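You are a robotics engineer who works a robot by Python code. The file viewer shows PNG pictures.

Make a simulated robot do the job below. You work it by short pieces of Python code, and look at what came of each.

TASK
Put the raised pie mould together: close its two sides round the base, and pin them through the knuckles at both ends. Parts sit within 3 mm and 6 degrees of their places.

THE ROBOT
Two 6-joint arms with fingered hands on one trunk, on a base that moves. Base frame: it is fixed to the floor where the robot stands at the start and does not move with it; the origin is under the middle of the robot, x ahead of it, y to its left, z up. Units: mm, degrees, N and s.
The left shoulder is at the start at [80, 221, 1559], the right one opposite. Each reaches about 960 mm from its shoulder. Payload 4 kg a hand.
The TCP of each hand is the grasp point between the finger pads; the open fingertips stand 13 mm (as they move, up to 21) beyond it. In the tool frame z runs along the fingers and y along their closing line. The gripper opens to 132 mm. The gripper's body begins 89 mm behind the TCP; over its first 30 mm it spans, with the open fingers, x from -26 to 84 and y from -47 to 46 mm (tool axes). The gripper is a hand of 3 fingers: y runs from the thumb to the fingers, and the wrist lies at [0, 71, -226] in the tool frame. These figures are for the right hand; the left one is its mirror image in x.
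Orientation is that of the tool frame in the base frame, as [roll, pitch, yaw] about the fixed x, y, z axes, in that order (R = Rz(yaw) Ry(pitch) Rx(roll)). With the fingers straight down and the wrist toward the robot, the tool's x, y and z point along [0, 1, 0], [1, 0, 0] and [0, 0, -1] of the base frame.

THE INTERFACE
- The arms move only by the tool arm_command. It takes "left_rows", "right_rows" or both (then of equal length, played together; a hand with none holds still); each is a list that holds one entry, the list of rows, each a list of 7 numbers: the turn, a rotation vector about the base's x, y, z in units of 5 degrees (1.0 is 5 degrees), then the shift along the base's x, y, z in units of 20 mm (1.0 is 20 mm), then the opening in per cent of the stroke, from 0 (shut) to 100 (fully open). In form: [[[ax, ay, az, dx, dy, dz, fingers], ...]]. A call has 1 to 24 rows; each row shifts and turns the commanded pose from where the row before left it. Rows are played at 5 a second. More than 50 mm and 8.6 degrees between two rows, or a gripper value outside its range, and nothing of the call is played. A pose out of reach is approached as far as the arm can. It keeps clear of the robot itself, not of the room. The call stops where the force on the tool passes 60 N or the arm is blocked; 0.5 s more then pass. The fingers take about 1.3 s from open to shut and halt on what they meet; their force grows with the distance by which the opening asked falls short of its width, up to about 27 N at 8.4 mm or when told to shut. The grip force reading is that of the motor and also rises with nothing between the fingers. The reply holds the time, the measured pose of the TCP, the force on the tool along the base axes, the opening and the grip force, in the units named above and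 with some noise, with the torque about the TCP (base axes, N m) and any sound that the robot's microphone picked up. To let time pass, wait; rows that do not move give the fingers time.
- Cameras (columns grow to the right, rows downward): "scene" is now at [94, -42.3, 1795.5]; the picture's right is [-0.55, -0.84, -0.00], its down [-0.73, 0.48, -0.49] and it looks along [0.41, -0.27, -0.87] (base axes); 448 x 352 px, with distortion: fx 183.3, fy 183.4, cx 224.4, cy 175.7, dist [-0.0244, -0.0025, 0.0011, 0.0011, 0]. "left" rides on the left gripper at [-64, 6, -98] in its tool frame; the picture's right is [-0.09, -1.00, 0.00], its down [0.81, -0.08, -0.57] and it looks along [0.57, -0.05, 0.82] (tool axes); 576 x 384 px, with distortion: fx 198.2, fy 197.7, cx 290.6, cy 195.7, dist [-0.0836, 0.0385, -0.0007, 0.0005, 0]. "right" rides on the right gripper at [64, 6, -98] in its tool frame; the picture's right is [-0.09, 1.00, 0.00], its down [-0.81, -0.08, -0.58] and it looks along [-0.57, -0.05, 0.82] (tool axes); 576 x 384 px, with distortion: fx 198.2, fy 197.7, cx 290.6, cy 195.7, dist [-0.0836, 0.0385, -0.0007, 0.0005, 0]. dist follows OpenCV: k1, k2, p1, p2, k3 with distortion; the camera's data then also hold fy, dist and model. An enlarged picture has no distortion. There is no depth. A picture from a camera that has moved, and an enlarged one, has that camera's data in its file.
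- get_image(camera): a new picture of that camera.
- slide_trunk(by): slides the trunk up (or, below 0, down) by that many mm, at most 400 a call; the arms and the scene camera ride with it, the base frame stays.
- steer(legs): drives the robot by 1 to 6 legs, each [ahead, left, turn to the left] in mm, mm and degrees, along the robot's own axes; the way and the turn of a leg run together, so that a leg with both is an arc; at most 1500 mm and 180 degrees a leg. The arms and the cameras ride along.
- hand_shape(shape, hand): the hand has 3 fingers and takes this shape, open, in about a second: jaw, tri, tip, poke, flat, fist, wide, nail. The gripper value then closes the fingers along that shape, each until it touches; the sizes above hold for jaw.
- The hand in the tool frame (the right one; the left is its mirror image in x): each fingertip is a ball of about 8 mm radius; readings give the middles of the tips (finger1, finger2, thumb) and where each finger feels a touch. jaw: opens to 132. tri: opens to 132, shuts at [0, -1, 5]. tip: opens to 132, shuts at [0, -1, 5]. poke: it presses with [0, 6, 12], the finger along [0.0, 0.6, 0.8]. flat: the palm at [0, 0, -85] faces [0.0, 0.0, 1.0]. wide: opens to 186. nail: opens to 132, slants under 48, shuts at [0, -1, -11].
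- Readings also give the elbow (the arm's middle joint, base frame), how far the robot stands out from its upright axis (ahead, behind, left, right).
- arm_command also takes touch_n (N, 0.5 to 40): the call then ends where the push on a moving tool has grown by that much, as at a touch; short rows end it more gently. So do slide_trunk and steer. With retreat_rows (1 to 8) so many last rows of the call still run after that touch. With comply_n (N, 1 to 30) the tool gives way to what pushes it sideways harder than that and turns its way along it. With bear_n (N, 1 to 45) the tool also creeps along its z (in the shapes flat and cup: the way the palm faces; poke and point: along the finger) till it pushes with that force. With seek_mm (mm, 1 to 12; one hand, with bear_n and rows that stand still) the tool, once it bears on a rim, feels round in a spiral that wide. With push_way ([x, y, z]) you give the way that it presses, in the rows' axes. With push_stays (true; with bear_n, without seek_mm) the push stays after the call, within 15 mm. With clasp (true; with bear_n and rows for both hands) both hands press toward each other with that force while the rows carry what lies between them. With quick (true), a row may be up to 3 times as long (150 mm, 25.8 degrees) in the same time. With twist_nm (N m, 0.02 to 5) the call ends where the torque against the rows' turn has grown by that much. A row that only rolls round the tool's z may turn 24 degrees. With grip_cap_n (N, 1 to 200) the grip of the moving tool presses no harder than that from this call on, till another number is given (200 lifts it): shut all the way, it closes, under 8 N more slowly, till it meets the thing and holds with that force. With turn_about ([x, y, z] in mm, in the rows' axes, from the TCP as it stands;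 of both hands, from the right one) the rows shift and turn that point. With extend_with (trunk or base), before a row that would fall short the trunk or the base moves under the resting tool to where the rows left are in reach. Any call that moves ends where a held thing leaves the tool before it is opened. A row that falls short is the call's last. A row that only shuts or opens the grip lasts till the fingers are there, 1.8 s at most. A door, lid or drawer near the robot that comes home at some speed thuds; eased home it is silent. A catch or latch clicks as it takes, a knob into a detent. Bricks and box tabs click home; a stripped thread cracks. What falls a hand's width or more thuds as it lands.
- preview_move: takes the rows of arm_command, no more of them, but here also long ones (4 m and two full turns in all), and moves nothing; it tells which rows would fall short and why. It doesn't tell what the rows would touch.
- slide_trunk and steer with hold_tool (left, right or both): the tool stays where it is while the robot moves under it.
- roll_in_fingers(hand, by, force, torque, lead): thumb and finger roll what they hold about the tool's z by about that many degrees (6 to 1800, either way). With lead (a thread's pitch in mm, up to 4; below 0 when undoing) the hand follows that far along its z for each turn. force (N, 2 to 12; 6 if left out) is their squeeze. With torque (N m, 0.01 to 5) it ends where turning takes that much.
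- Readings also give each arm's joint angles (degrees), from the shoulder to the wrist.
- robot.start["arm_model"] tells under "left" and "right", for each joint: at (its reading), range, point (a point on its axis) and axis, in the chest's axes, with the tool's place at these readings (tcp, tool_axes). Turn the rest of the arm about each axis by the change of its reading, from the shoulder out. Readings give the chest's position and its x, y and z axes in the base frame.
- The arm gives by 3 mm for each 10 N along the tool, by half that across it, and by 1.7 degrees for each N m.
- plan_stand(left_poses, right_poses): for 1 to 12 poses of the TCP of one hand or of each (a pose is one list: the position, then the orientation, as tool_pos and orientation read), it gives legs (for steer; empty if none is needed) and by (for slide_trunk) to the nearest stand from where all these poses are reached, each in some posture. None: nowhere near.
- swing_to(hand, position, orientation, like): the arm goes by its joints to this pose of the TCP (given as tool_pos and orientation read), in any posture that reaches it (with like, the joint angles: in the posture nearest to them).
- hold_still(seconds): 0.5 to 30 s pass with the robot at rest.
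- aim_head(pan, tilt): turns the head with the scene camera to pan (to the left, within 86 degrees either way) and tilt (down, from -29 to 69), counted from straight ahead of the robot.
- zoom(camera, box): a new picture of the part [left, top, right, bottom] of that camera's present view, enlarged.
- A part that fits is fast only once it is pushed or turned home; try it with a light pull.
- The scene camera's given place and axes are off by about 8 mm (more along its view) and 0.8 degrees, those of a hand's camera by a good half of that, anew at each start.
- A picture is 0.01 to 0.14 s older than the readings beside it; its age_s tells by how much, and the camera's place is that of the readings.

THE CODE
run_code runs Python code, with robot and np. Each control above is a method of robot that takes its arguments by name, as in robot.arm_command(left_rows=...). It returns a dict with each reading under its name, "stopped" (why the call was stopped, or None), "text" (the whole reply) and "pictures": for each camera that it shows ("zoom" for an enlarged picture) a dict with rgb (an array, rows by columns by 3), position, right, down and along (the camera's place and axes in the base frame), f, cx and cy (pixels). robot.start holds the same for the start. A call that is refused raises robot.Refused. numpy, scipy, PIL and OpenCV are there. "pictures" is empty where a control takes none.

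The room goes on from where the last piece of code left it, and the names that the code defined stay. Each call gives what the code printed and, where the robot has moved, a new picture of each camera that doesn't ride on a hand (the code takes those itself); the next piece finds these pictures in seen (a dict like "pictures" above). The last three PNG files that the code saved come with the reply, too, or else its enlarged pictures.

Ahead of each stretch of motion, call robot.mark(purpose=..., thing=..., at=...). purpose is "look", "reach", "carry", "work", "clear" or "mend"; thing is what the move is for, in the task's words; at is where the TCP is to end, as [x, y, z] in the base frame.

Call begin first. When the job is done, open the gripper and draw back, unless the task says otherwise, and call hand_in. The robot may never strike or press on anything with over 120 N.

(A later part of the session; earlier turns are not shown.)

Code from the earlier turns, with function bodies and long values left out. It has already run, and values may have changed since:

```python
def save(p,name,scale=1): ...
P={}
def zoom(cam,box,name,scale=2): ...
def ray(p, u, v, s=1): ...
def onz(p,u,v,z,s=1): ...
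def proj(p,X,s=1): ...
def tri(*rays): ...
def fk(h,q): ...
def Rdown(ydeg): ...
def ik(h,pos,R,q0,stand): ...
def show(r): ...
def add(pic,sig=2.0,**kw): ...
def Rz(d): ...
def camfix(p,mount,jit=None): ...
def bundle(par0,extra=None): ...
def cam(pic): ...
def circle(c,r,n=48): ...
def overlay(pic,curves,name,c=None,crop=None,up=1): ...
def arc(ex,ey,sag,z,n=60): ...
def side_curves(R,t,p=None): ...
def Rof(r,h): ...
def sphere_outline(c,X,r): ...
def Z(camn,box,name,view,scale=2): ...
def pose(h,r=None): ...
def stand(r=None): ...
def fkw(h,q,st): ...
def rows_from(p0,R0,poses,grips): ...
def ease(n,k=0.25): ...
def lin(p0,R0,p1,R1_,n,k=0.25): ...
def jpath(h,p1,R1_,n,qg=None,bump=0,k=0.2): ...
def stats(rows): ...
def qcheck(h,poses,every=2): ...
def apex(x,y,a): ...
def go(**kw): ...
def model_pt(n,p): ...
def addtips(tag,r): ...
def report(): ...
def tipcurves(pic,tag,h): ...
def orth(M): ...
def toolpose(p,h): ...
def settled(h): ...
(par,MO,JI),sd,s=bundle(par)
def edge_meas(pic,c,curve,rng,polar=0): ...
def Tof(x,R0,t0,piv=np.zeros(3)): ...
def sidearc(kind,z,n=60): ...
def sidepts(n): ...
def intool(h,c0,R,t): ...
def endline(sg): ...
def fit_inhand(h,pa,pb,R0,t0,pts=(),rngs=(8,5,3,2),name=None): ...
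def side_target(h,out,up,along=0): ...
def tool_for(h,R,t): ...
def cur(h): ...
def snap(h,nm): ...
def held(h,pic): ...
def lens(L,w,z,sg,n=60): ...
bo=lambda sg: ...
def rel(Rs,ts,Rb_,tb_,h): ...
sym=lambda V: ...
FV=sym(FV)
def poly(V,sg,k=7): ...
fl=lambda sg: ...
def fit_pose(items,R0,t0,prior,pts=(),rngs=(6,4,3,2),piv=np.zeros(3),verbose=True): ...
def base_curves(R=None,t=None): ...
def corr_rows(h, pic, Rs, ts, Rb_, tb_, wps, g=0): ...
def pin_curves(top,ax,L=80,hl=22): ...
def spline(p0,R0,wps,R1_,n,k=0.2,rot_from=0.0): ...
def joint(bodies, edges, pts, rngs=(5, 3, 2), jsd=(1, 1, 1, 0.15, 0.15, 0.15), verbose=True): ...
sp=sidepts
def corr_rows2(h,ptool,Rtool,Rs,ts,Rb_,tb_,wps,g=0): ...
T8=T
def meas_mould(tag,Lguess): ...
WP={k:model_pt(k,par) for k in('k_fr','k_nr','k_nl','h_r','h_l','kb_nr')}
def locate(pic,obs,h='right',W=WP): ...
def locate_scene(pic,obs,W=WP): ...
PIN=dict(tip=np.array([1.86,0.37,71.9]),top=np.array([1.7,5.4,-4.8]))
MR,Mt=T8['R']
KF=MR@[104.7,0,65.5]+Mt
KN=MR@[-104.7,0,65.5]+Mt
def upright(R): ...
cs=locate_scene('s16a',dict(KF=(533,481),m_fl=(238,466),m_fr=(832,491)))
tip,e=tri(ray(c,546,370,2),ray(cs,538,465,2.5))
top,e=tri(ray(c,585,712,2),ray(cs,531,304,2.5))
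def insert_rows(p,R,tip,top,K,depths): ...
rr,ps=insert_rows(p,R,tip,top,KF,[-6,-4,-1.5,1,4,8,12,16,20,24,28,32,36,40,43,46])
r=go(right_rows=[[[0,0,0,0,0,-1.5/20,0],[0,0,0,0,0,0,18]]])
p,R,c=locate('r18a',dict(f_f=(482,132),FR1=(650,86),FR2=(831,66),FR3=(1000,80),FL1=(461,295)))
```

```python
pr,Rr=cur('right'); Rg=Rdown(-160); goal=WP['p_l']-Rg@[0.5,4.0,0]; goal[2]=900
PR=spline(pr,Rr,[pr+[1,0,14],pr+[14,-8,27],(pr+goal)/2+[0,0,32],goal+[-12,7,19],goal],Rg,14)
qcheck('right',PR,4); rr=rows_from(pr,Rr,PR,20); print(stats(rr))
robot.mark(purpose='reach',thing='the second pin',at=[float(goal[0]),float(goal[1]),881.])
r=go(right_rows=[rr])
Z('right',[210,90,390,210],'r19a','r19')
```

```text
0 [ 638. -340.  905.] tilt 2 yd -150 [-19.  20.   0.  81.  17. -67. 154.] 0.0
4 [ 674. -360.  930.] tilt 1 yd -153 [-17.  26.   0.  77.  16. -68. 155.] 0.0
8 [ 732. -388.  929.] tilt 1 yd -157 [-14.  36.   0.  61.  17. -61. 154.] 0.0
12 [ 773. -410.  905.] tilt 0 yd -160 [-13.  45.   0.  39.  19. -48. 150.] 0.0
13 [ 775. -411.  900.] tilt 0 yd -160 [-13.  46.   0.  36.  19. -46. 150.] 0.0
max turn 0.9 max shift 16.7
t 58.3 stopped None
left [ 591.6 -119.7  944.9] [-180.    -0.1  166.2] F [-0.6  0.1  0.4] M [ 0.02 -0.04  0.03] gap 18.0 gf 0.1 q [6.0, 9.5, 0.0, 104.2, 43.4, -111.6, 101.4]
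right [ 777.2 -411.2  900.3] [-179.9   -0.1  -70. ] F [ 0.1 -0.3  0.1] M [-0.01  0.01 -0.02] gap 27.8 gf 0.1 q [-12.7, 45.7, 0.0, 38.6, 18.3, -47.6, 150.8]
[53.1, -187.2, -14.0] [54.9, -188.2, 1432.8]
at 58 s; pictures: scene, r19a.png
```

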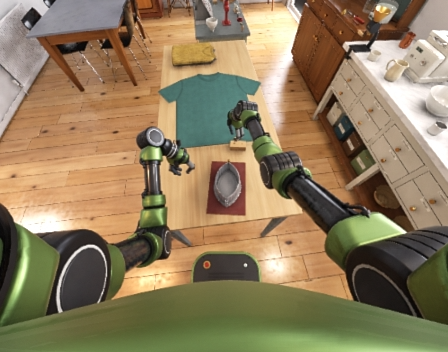

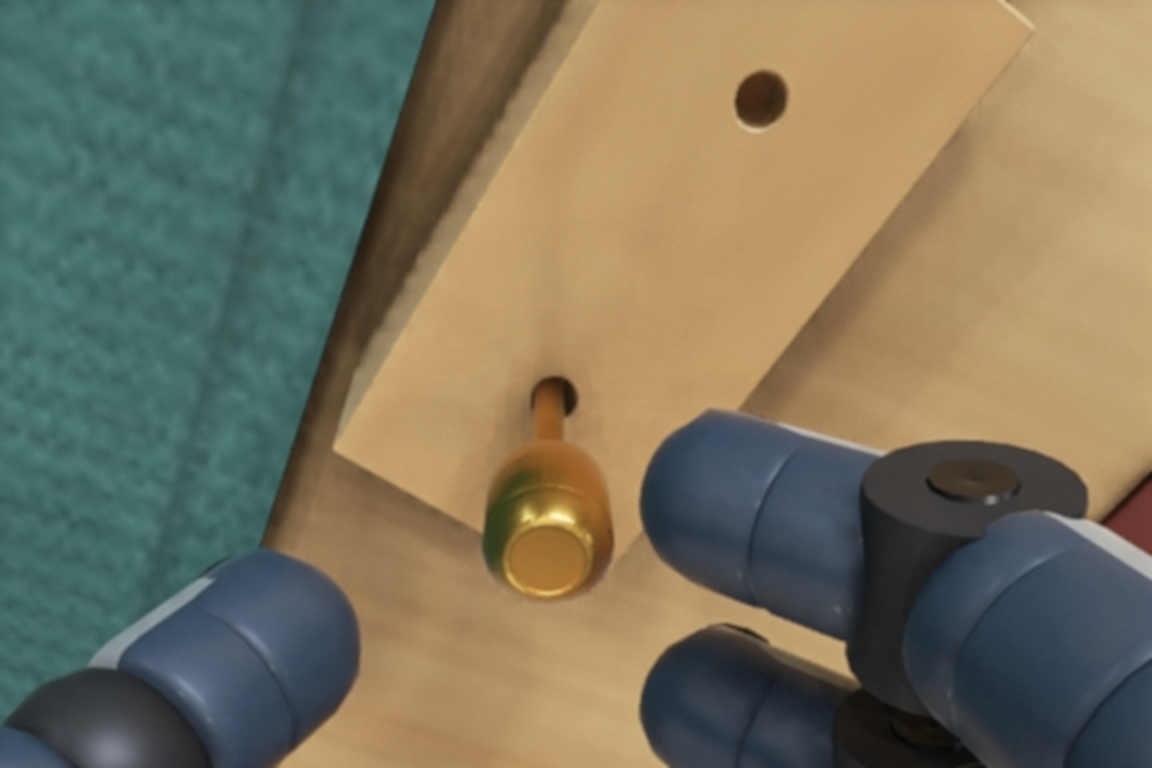

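```python
p,R,c=locate('r19a',dict(k_nr=(1033,29),k_fl=(334,449),h_r=(761,99),h_l=(554,399),p_l=(547,559)))
top=onz(c,547,559,884.6,2); hole=onz(c,554,399,837,2); print(R.T@(top-p),R.T@(hole-p))
aim=top*0.7+np.r_[hole[:2],884.6]*0.3
goal=aim-Rg@[0.7,3.6,-4.2]
rr=rows_from(p,R,lin(p,R,goal,Rg,5),[20,20,19,18,17]); print(goal,np.array(rr)[:,3:6].sum(0)*20)
r=go(right_rows=[rr])
Z('right',[210,90,390,210],'r20a','r20')
```

```text
jit [ 1.12 -0.97 -0.72 -0.04 -0.14 -0.01] res [ 0.   0.4 -0.4 -1.1 -1.2 -0.5 -0.9 -0.4  1.9  1. ] tool [ 776.7  -411.3   898.64]
[ 0.48  4.7  14.03] [-2.06  6.63 61.63]
[ 774.83 -411.01  880.4 ] [ -1.87   0.28 -18.24]
t 59.9 stopped None
left [ 591.7 -119.7  944.9] [-180.    -0.1  166.2] F [ 0.   0.1 -0.2] M [-0.05 -0.01  0.02] gap 18.0 gf 0.2 q [6.0, 9.5, 0.0, 104.2, 43.4, -111.5, 101.4]
right [ 775.7 -409.3  880.1] [-180.     0.   -69.9] F [0.5 0.2 0.5] M [ 0.01  0.   -0.02] gap 21.6 gf 0.1 q [-12.7, 47.0, 0.0, 33.0, 19.7, -43.6, 148.8]
[53.1, -187.2, -14.0] [54.9, -188.2, 1432.8]
at 60 s; pictures: scene, r20a.png
```

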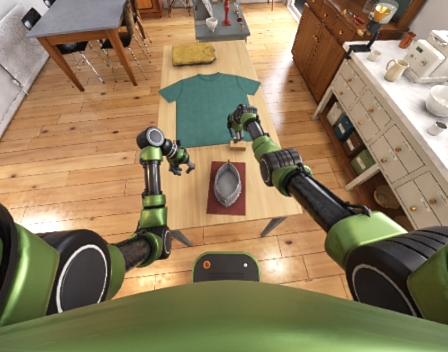

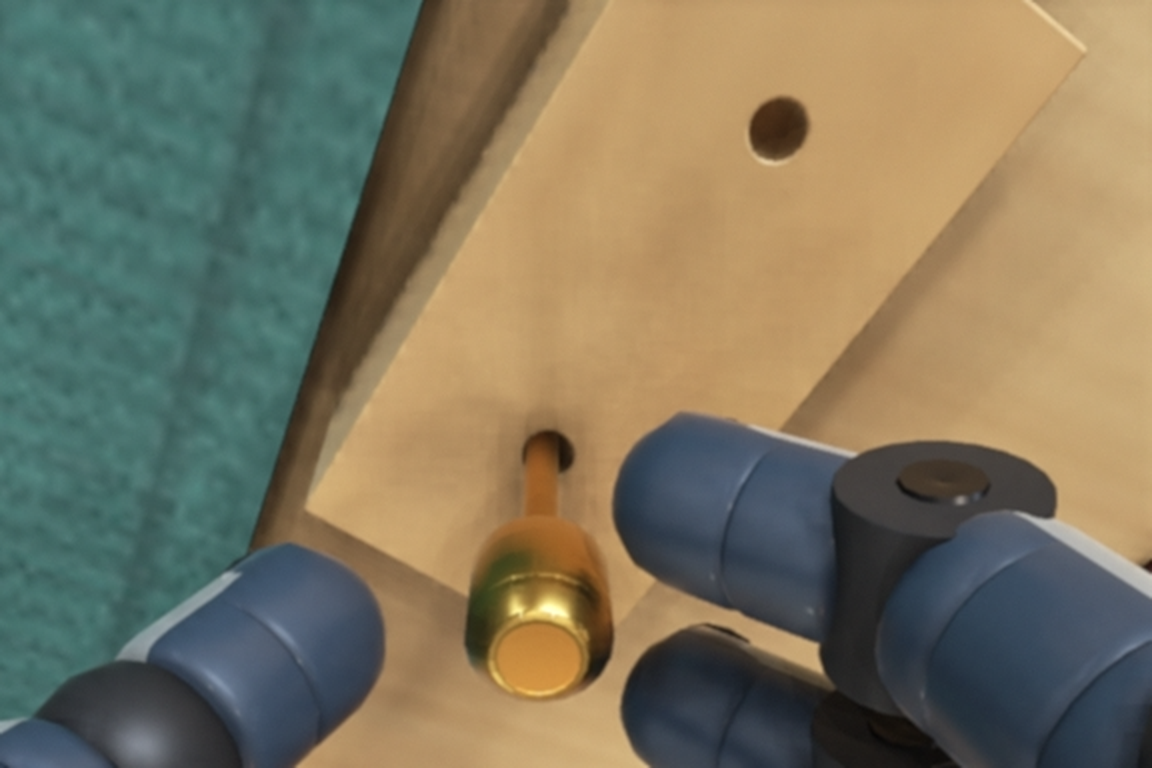

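```python
r=go(right_rows=[[[0,0,0,0,0,0,0]]],grip_cap_n=7); print(r['right_fingertips'],r.get('right_touch'))
if r['right_finger_force']>4 and r['right_finger_gap']>2:
    robot.mark(purpose='carry',thing='the second pin',at=[440,-278,955])
    r=go(right_rows=[[[0,0,0,0,0,d/20,0] for d in (3,7,10,12,12,9,5)]]); print(r['right_fingertips'],r.get('right_touch'))
Z('right',[210,90,390,210],'r21a','r21'); Z('scene',[205,110,265,160],'s21a','s21',2.5)
```

```text
t 61.4 stopped None
left [ 591.7 -119.7  944.9] [-180.    -0.1  166.2] F [ 0.6 -0.5  0.8] M [-0.02 -0.01  0.  ] gap 18.0 gf 0.1 q [6.0, 9.5, 0.0, 104.2, 43.4, -111.6, 101.4]
right [ 775.4 -409.6  879.7] [-180.     0.   -69.9] F [-0.4  0.8 -0.2] M [0.02 0.02 0.04] gap 6.4 gf 4.8 q [-12.7, 47.0, 0.0, 33.0, 19.7, -43.6, 148.8]
[53.1, -187.2, -14.0] [54.9, -188.2, 1432.8]
[[11.4, 11.1, 5.1], [-12.1, 10.7, 5.4], [-0.9, -8.6, 2.4]] [[6.2, 7.5, 3.3], [-6.2, 8.0, 4.8], [0.7, -2.3, 2.2]]
t 63.3 stopped None
left [ 591.8 -119.8  944.9] [-180.    -0.1  166.2] F [0.  0.4 0.5] M [ 0.01 -0.01 -0.01] gap 18.0 gf 0.0 q [6.0, 9.5, 0.0, 104.1, 43.4, -111.5, 101.4]
right [ 775.1 -410.   938.1] [-180.    -0.1  -69.9] F [ 0.1 -0.4 -0.7] M [0.04 0.   0.  ] gap 6.8 gf 5.3 q [-12.7, 43.6, 0.0, 49.1, 16.3, -55.6, 154.0]
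[53.1, -187.2, -14.0] [54.9, -188.2, 1432.8]
[[11.8, 10.7, 4.2], [-12.1, 10.7, 5.4], [-0.9, -8.6, 2.4]] [[6.3, 8.1, 3.8], [-5.9, 8.3, 5.5], [0.0, -1.4, 3.9]]
at 63 s; pictures: scene, r21a.png, s21a.png
```

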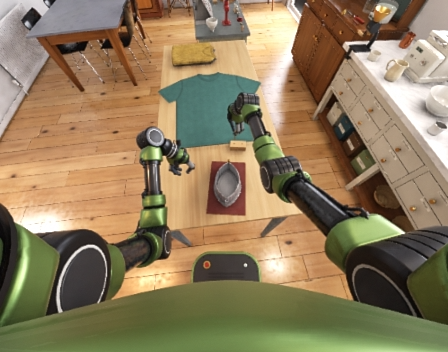

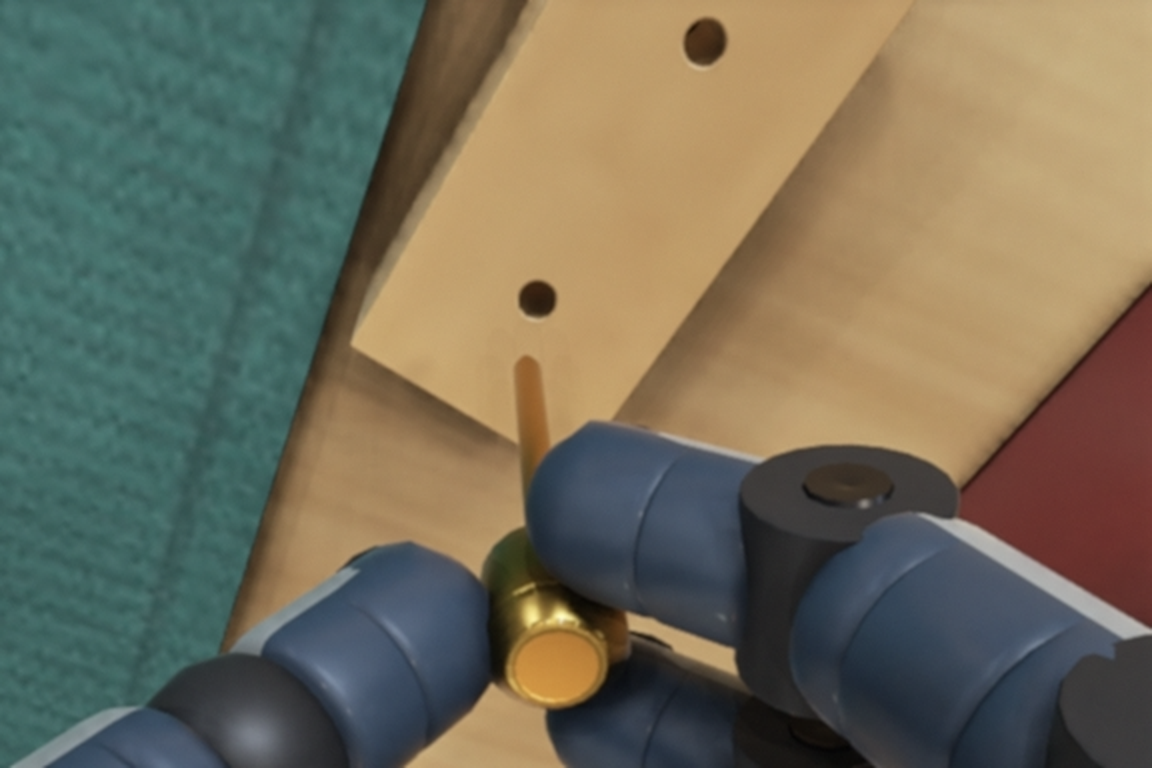

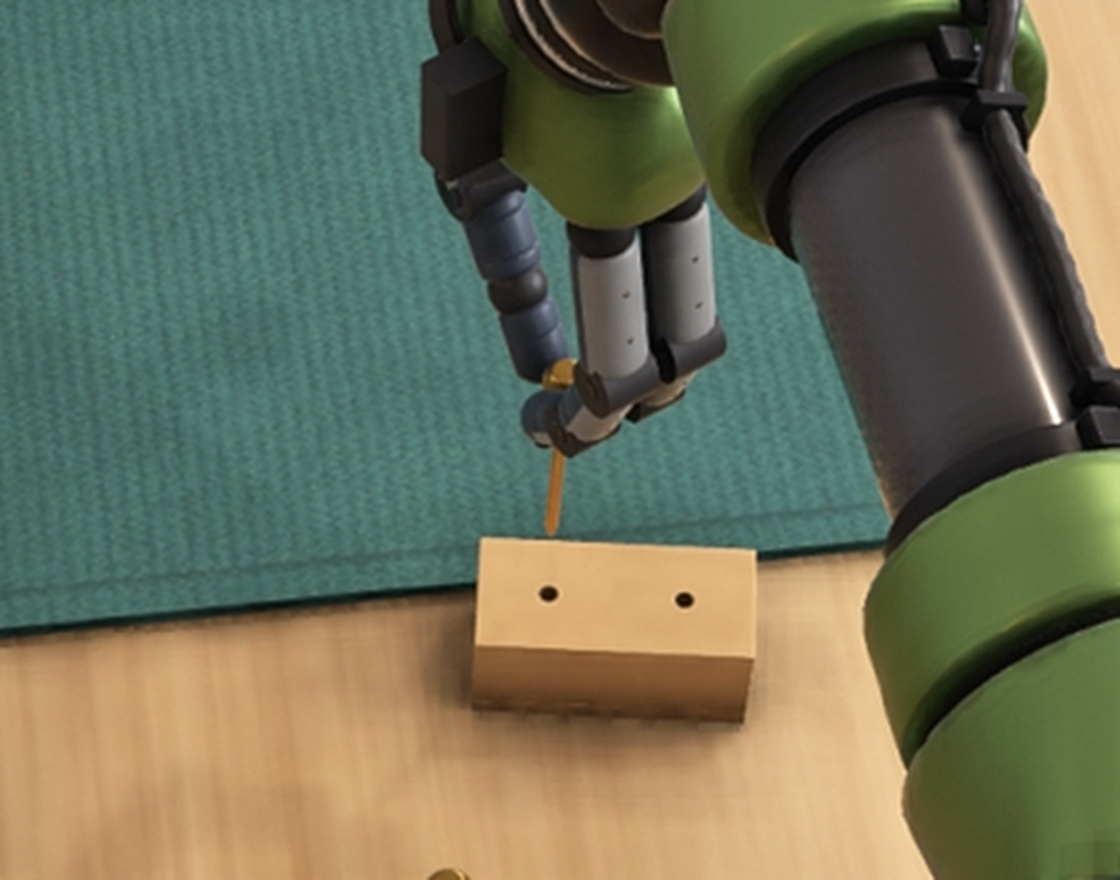

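```python
p,R,c=locate('r21a',dict(k_fl=(351,344),h_r=(705,42),h_l=(537,299)))
cs=locate_scene('s21a',dict(k_fl=(481,537),k_fr=(756,549),k_nl=(475,645),k_nr=(754,657),h_r=(685,600),h_l=(548,594)))
tip,e=tri(ray(c,526,358,2),ray(cs,552,534,2.5)); print('tip',e,R.T@(tip-p))
top,e=tri(ray(c,557,664,2),ray(cs,564,368,2.5)); print('top',e,R.T@(top-p),np.linalg.norm(tip-top))
PIN=dict(tip=R.T@(tip-p),top=R.T@(top-p))
Rg=upright(Rdown(-130)); goal=KN+[0,0,10]-Rg@PIN['tip']; print(goal)
pr,Rr=cur('right')
PR=spline(pr,Rr,[pr+[-20,3,22],[660,-385,984],[540,-330,984],goal+[20,-10,14],goal],Rg,19)
qcheck('right',PR,4); rr=rows_from(pr,Rr,PR,0); print(stats(rr))
t=robot.preview_move(right_rows=[rr])['text']; print(t)
assert t.startswith('every row') and abs(np.linalg.norm(tip-top)-77)<2.5
robot.mark(purpose='carry',thing='the second pin',at=[float(x) for x in goal])
r=go(right_rows=[rr]); print(r['right_fingertips'])
snap('right','r22'); save(P['r22'],'r22.png',2)
Z('right',[230,90,360,200],'r22a','r22'); Z('scene',[200,170,250,220],'s22a','s22',2.5)
```

```text
jit [ 2.    0.08 -1.16 -0.   -0.04  0.  ] res [ 0.5 -0.3 -0.5 -0.2 -0.2  0.4] tool [ 775.47 -410.85  937.5 ]
scene jit [ 0.29 -0.16 -0.51  0.01  0.01 -0.02] res [ 1.2  0.3 -0.6  0.5  0.5 -0.1 -0.4  0.4 -0.6 -0.6 -0.1 -0.5]
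tip [0.26426348917815684, 0.2642634891782903] [-0.05  3.29 72.78]
top [0.39589686716273415, 0.3958968671626674] [ 0.12  4.81 -4.81] 77.60543304357262
[ 438.94 -278.21  957.59]
0 [ 771. -410.  944.] tilt 0 yd -159 [-13.  43.   0.  50.  17. -57. 154.] 0.0
4 [ 705. -397.  978.] tilt 0 yd -153 [-13.  32.   0.  76.  18. -72. 153.] 0.0
8 [ 615. -367.  984.] tilt 1 yd -146 [-16.  19.   0.  97.  20. -82. 151.] 0.0
12 [ 530. -325.  984.] tilt 1 yd -138 [-21.   8.   0. 112.  21. -87. 151.] 0.0
16 [ 452. -285.  968.] tilt 1 yd -131 [-28.  -2.   0. 122.  21. -86. 151.] 0.0
18 [ 439. -278.  958.] tilt 1 yd -130 [-30.  -4.   0. 122.  21. -85. 150.] 0.0
max turn 1.9 max shift 24.9
every row is in reach
right fingertips at the last pose, as now bent (base frame): [[441.0, -295.0, 954.0], [423.0, -279.0, 953.0], [445.0, -272.0, 955.0]]
t 68.4 stopped None
left [ 591.7 -119.8  944.9] [-180.    -0.1  166.2] F [-0.1  0.4  0.2] M [ 0.01 -0.02  0.02] gap 18.0 gf 0.0 q [6.0, 9.7, 0.0, 103.8, 43.4, -111.5, 101.4]
right [ 439.7 -279.   958.3] [179.1   0.2 -40.2] F [ 0.   0.2 -0.2] M [ 0.02 -0.01  0.  ] gap 6.2 gf 5.0 q [-29.9, -3.8, 0.0, 122.2, 20.6, -84.7, 150.7]
[53.1, -187.2, -14.0] [53.5, -188.4, 1434.1]
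[[11.8, 10.7, 4.2], [-13.0, 11.2, 3.3], [-0.3, -8.5, 4.0]]
at 68 s; pictures: scene, r22.png, r22a.png, s22a.png
```

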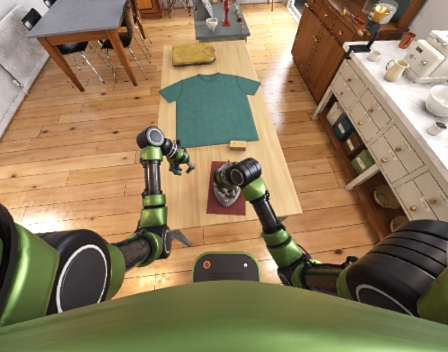

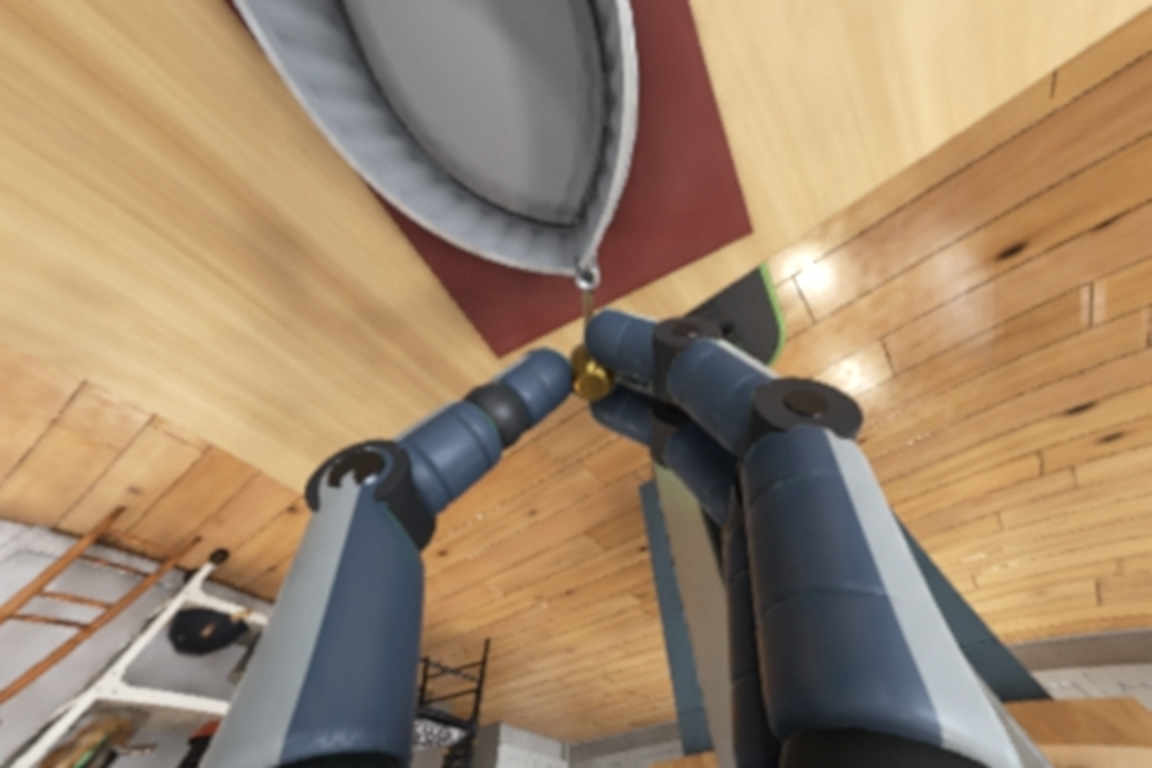

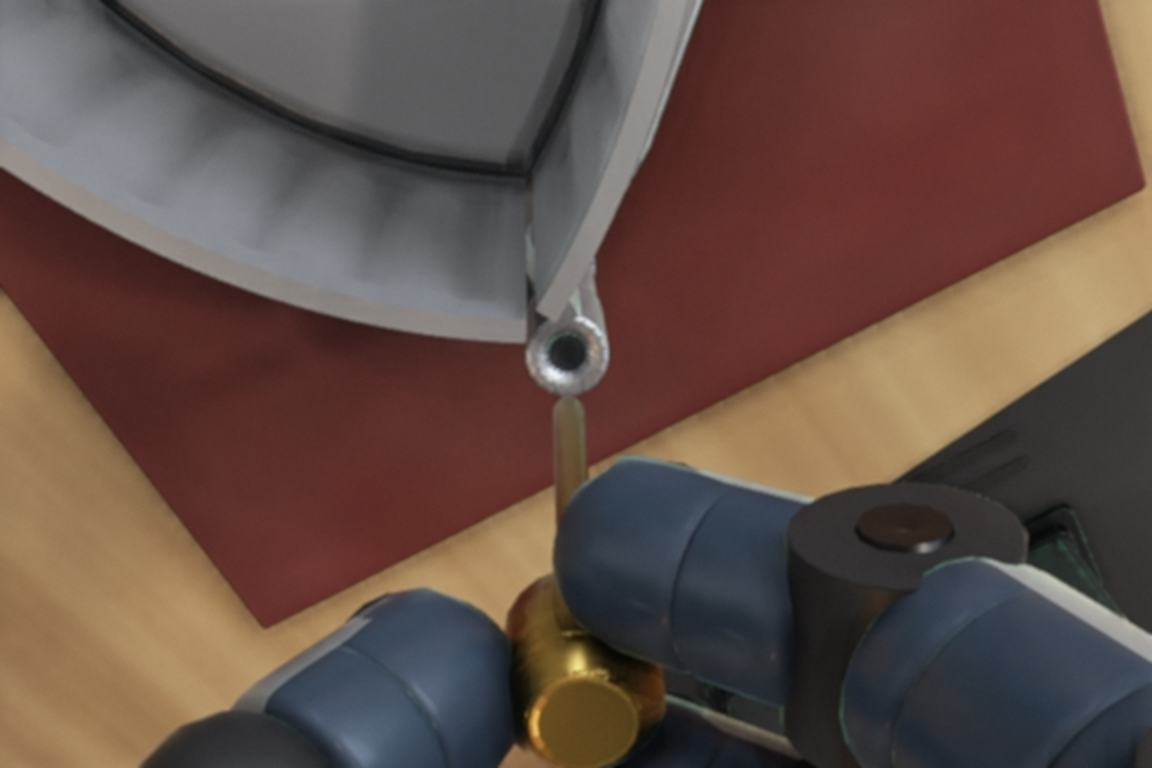

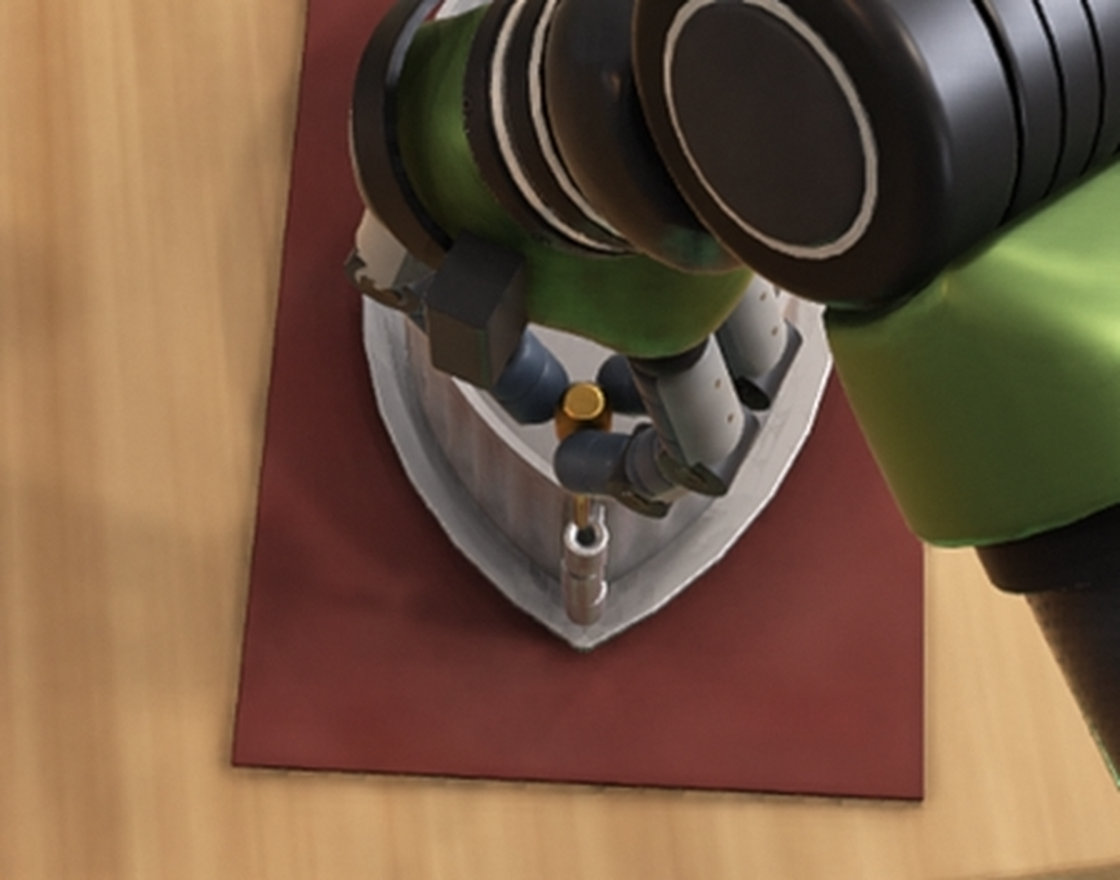

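```python
WP['Rnt']=MR@np.array(sp('nt'))+Mt
p,R,c=locate('r22a',dict(KN=(568,355),m_nl=(265,628),m_nr=(1145,186),Rnt=(546,315)))
cs=locate_scene('s22a',dict(KN=(586,538),m_nl=(232,765),m_nr=(923,798),f_n=(582,650)))
tip,e=tri(ray(c,569,397,2),ray(cs,583,530,2.5)); print('tip',tip-KN,e,R.T@(tip-p))
top,e=tri(ray(c,584,722,2),ray(cs,585,401,2.5)); print('top',top-KN,e,R.T@(top-p),np.linalg.norm(tip-top))
print('by the hand model',p+R@PIN['tip']-KN, proj(c,p+R@PIN['tip'],2))
Z('scene',[218,188,234,208],'s22b','s22',2.5)
```

```text
jit [ 1.34  0.96 -0.06  0.06 -0.1   0.  ] res [ 0.1  0.5 -0.6  0.1 -0.5 -0.7  0.5 -0. ] tool [ 439.86 -277.12  957.75]
scene jit [ 0.34  0.02  0.12 -0.01  0.   -0.03] res [-0.7 -1.   0.4 -0.1 -0.3  0.8  0.7  0.3]
tip [-1.44  1.26  9.59] [0.3439217355345273, 0.3439217355345182] [-1.68  4.88 73.36]
top [ 1.53  0.4  88.25] [0.34817432633235246, 0.34817432633232487] [ 1.04  4.93 -5.31] 78.71827693736277
by the hand model [ 0.83  1.43 10.14] [[558.47 386.73]]
at 68 s; pictures: s22b.png
```

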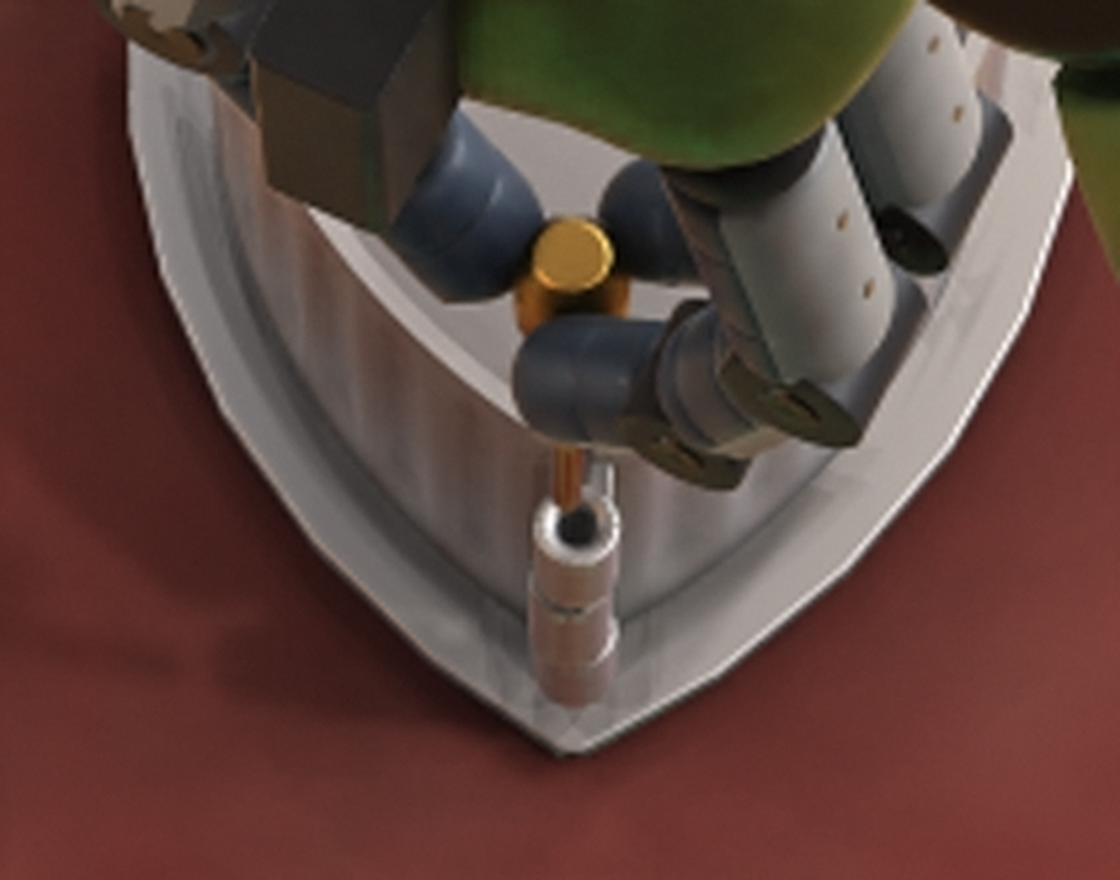

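```python
top=tip+(top-tip)*77.6/np.linalg.norm(top-tip)
rr,ps=insert_rows(p,R,tip,top,KN,[-7.5,-4.5,-1.5,1,4,8,12,16,20,24,28,32,36,40,43,46,47.5])
print((np.array(rr)*[5,5,5,20,20,20,1])[:2],ps[-1][0])
robot.mark(purpose='work',thing='the second pin through the near knuckles',at=[float(x) for x in ps[-1][0]])
r=go(right_rows=[rr],touch_n=3); print(r['right_fingertips'])
Z('right',[230,110,360,220],'r23a','r23'); Z('scene',[212,182,242,212],'s23a','s23',2.5)
```

```text
[[-0.63 -2.17 -0.   -1.33 -0.46 -1.99  0.  ]
 [ 0.    0.    0.    0.    0.   -3.    0.  ]] [ 438.53 -277.57  900.76]
t 72.3 stopped None
left [ 591.7 -119.9  944.9] [-180.    -0.1  166.2] F [ 0.4  0.  -0.3] M [-0.02 -0.02 -0.01] gap 18.0 gf 0.0 q [6.0, 9.7, 0.0, 103.8, 43.4, -111.5, 101.4]
right [ 438.  -279.3  900.4] [180.   -2.1 -40.4] F [ 0.3  0.6 -0.6] M [-0.01 -0.01  0.01] gap 6.2 gf 5.1 q [-30.8, -7.9, 0.0, 116.1, 19.9, -73.1, 146.7]
[53.1, -187.2, -14.0] [53.4, -188.5, 1434.1]
[[11.8, 10.7, 4.2], [-13.0, 11.2, 3.3], [-0.3, -8.5, 4.0]]
at 72 s; pictures: scene, r23a.png, s23a.png
```

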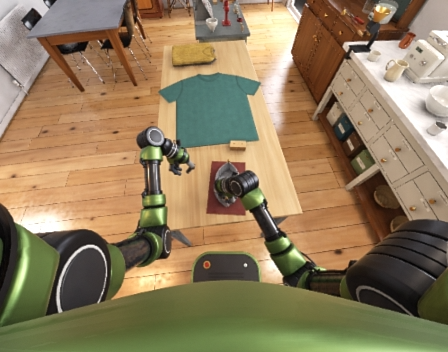

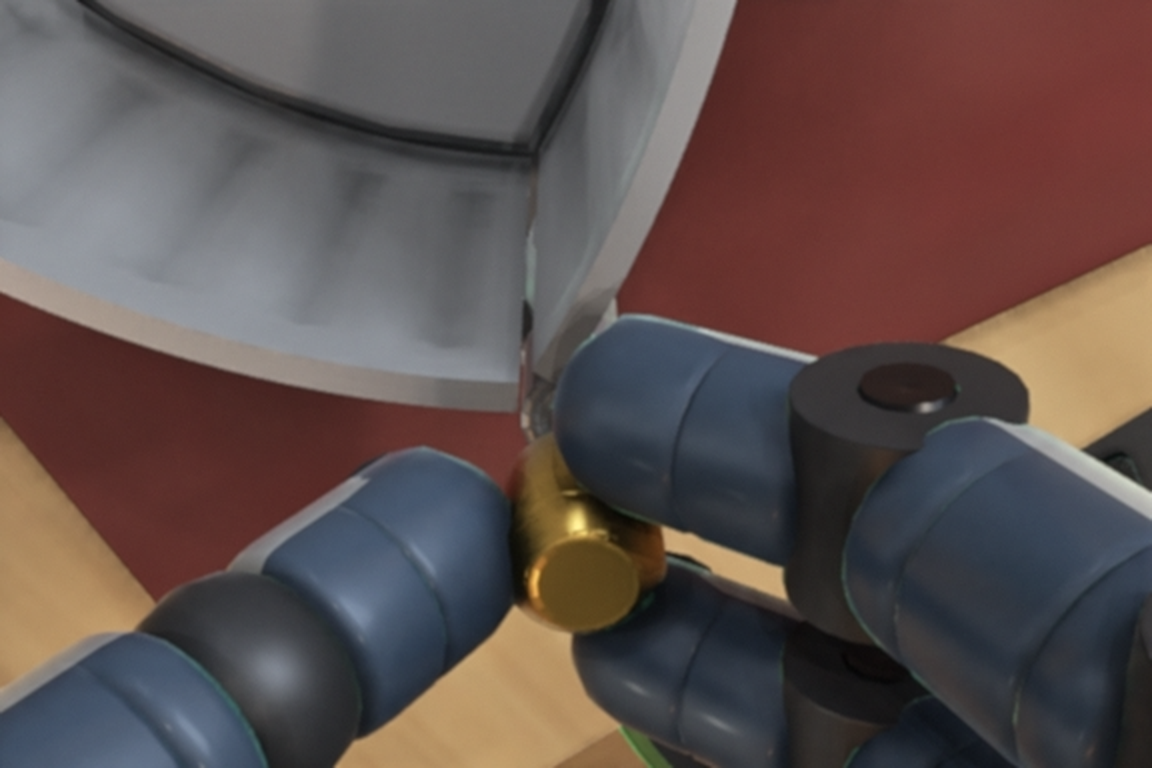

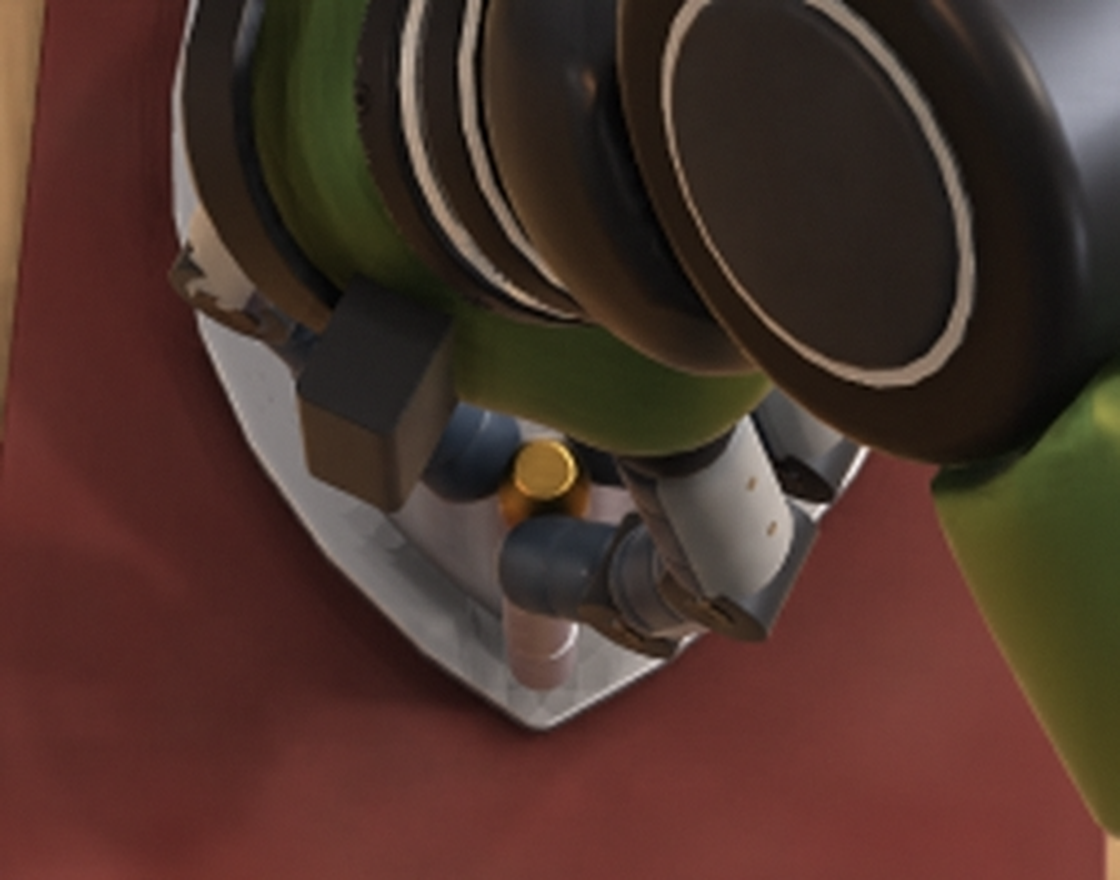

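```python
robot.mark(purpose='clear',thing='the second pin',at=[438,-279,900])
r=go(right_rows=[[[0,0,0,0,0,0,20]]])
Z('right',[230,110,360,220],'r24a','r24'); Z('scene',[212,182,242,212],'s24a','s24',2.5)
```

```text
t 73.4 stopped None
left [ 591.6 -119.8  944.9] [-180.    -0.1  166.2] F [-0.2 -0.4 -0.7] M [ 0.   -0.02  0.  ] gap 18.0 gf 0.0 q [6.0, 9.7, 0.0, 103.8, 43.4, -111.5, 101.4]
right [ 438.  -279.3  900.4] [-179.9   -2.1  -40.4] F [0.2 0.6 0. ] M [-0.01  0.    0.  ] gap 26.7 gf 0.1 q [-30.8, -7.9, 0.0, 116.1, 19.9, -73.1, 146.6]
[53.1, -187.2, -14.0] [53.4, -188.4, 1434.1]
at 73 s; pictures: scene, r24a.png, s24a.png
```

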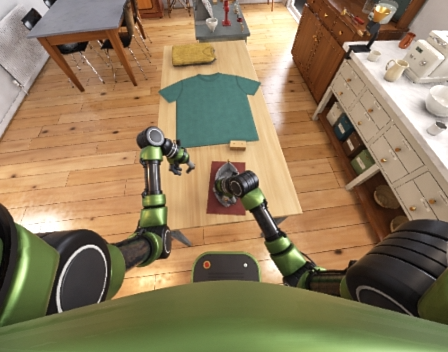

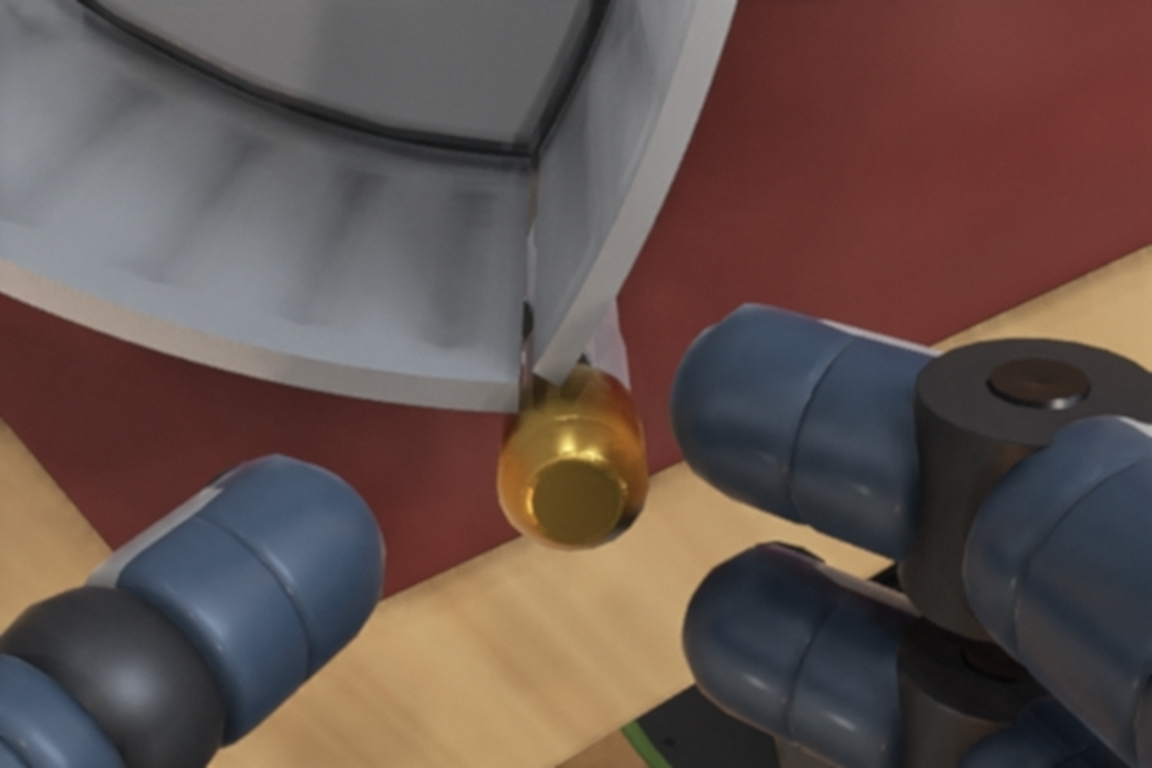

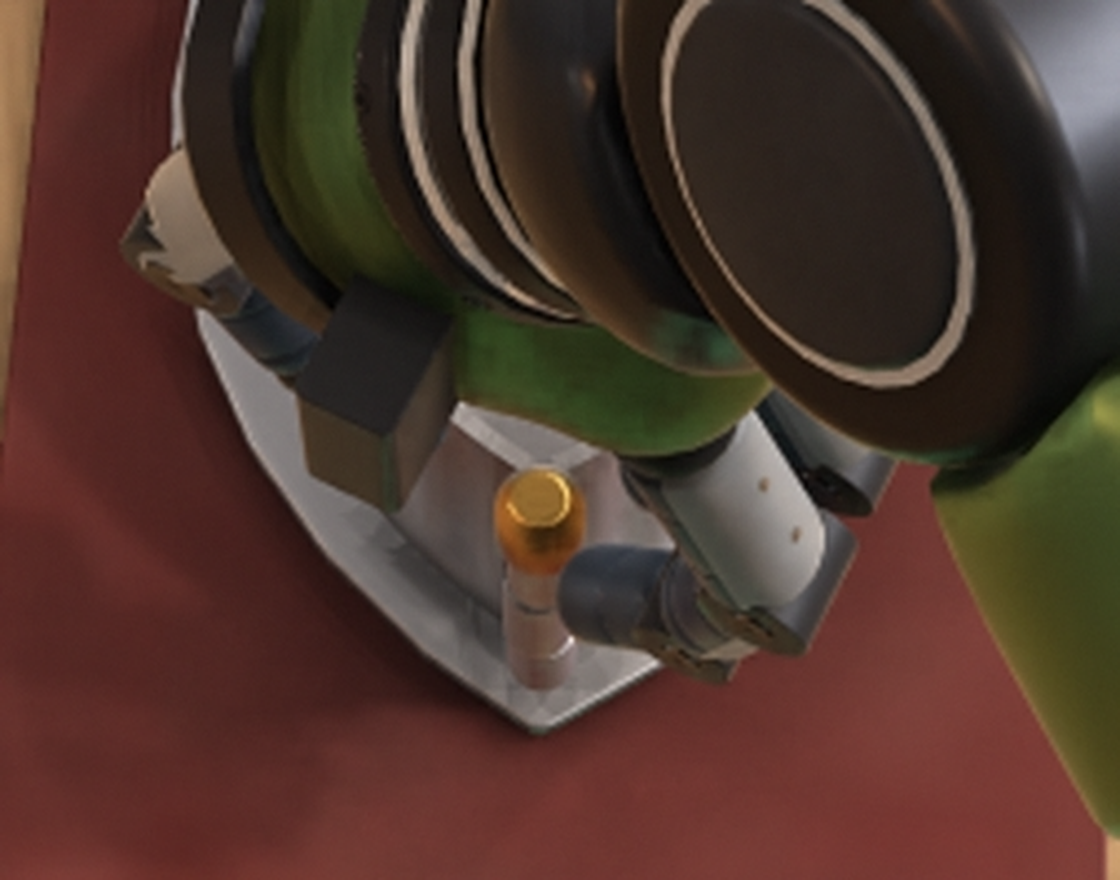

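```python
pr,Rr=cur('right'); goal=np.array([500,-520,965.])
n=13
PR=spline(pr,Rr,[pr+[0,0,20],pr+[2,-15,45],pr+[25,-110,64],goal],Rdown(-150),n,rot_from=0.15)
g=[20,20,20]+list(np.linspace(28,100,n-3))
rr=rows_from(pr,Rr,PR,g); print(stats(rr)); qcheck('right',PR,6)
rl=[[0,0,0,0,0,0,float(max(14,x))] for x in [14,14,14]+g[3:]]
robot.mark(purpose='clear',thing='the pie mould',at=[float(x) for x in goal])
r=go(right_rows=[rr],left_rows=[rl])
snap('right','r25'); save(P['r25'],'r25.png',2)
Z('scene',[195,152,265,220],'s25a','s25',2.5)
Z('right',[170,170,400,320],'r25a','r25')
```

```text
max turn 3.2 max shift 28.4
0 [ 438. -279.  910.] tilt 2 yd -130 [-31.  -8.   0. 117.  20. -74. 147.] 0.0
6 [ 464. -395.  965.] tilt 1 yd -139 [-11.  -4.   0. 123.  26. -87. 142.] 0.0
12 [ 500. -520.  965.] tilt 0 yd -150 [  7.   4.   0. 113.  30. -90. 137.] 0.0
t 76.6 stopped None
left [ 591.5 -120.2  945. ] [-180.    -0.1  166.2] F [-0.5  0.5  0.2] M [-0.04  0.03  0.03] gap 131.4 gf 0.1 q [6.0, 9.6, 0.0, 103.9, 43.4, -111.5, 101.4]
right [ 498.9 -518.1  964.8] [-179.9    0.   -59.5] F [-0.8 -0.2  0.9] M [ 0.    0.03 -0.01] gap 131.9 gf 0.0 q [6.7, 4.2, 0.0, 114.1, 30.2, -90.2, 136.9]
[53.1, -187.2, -14.0] [53.4, -189.0, 1433.2]
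at 77 s; pictures: scene, r25.png, s25a.png, r25a.png
```

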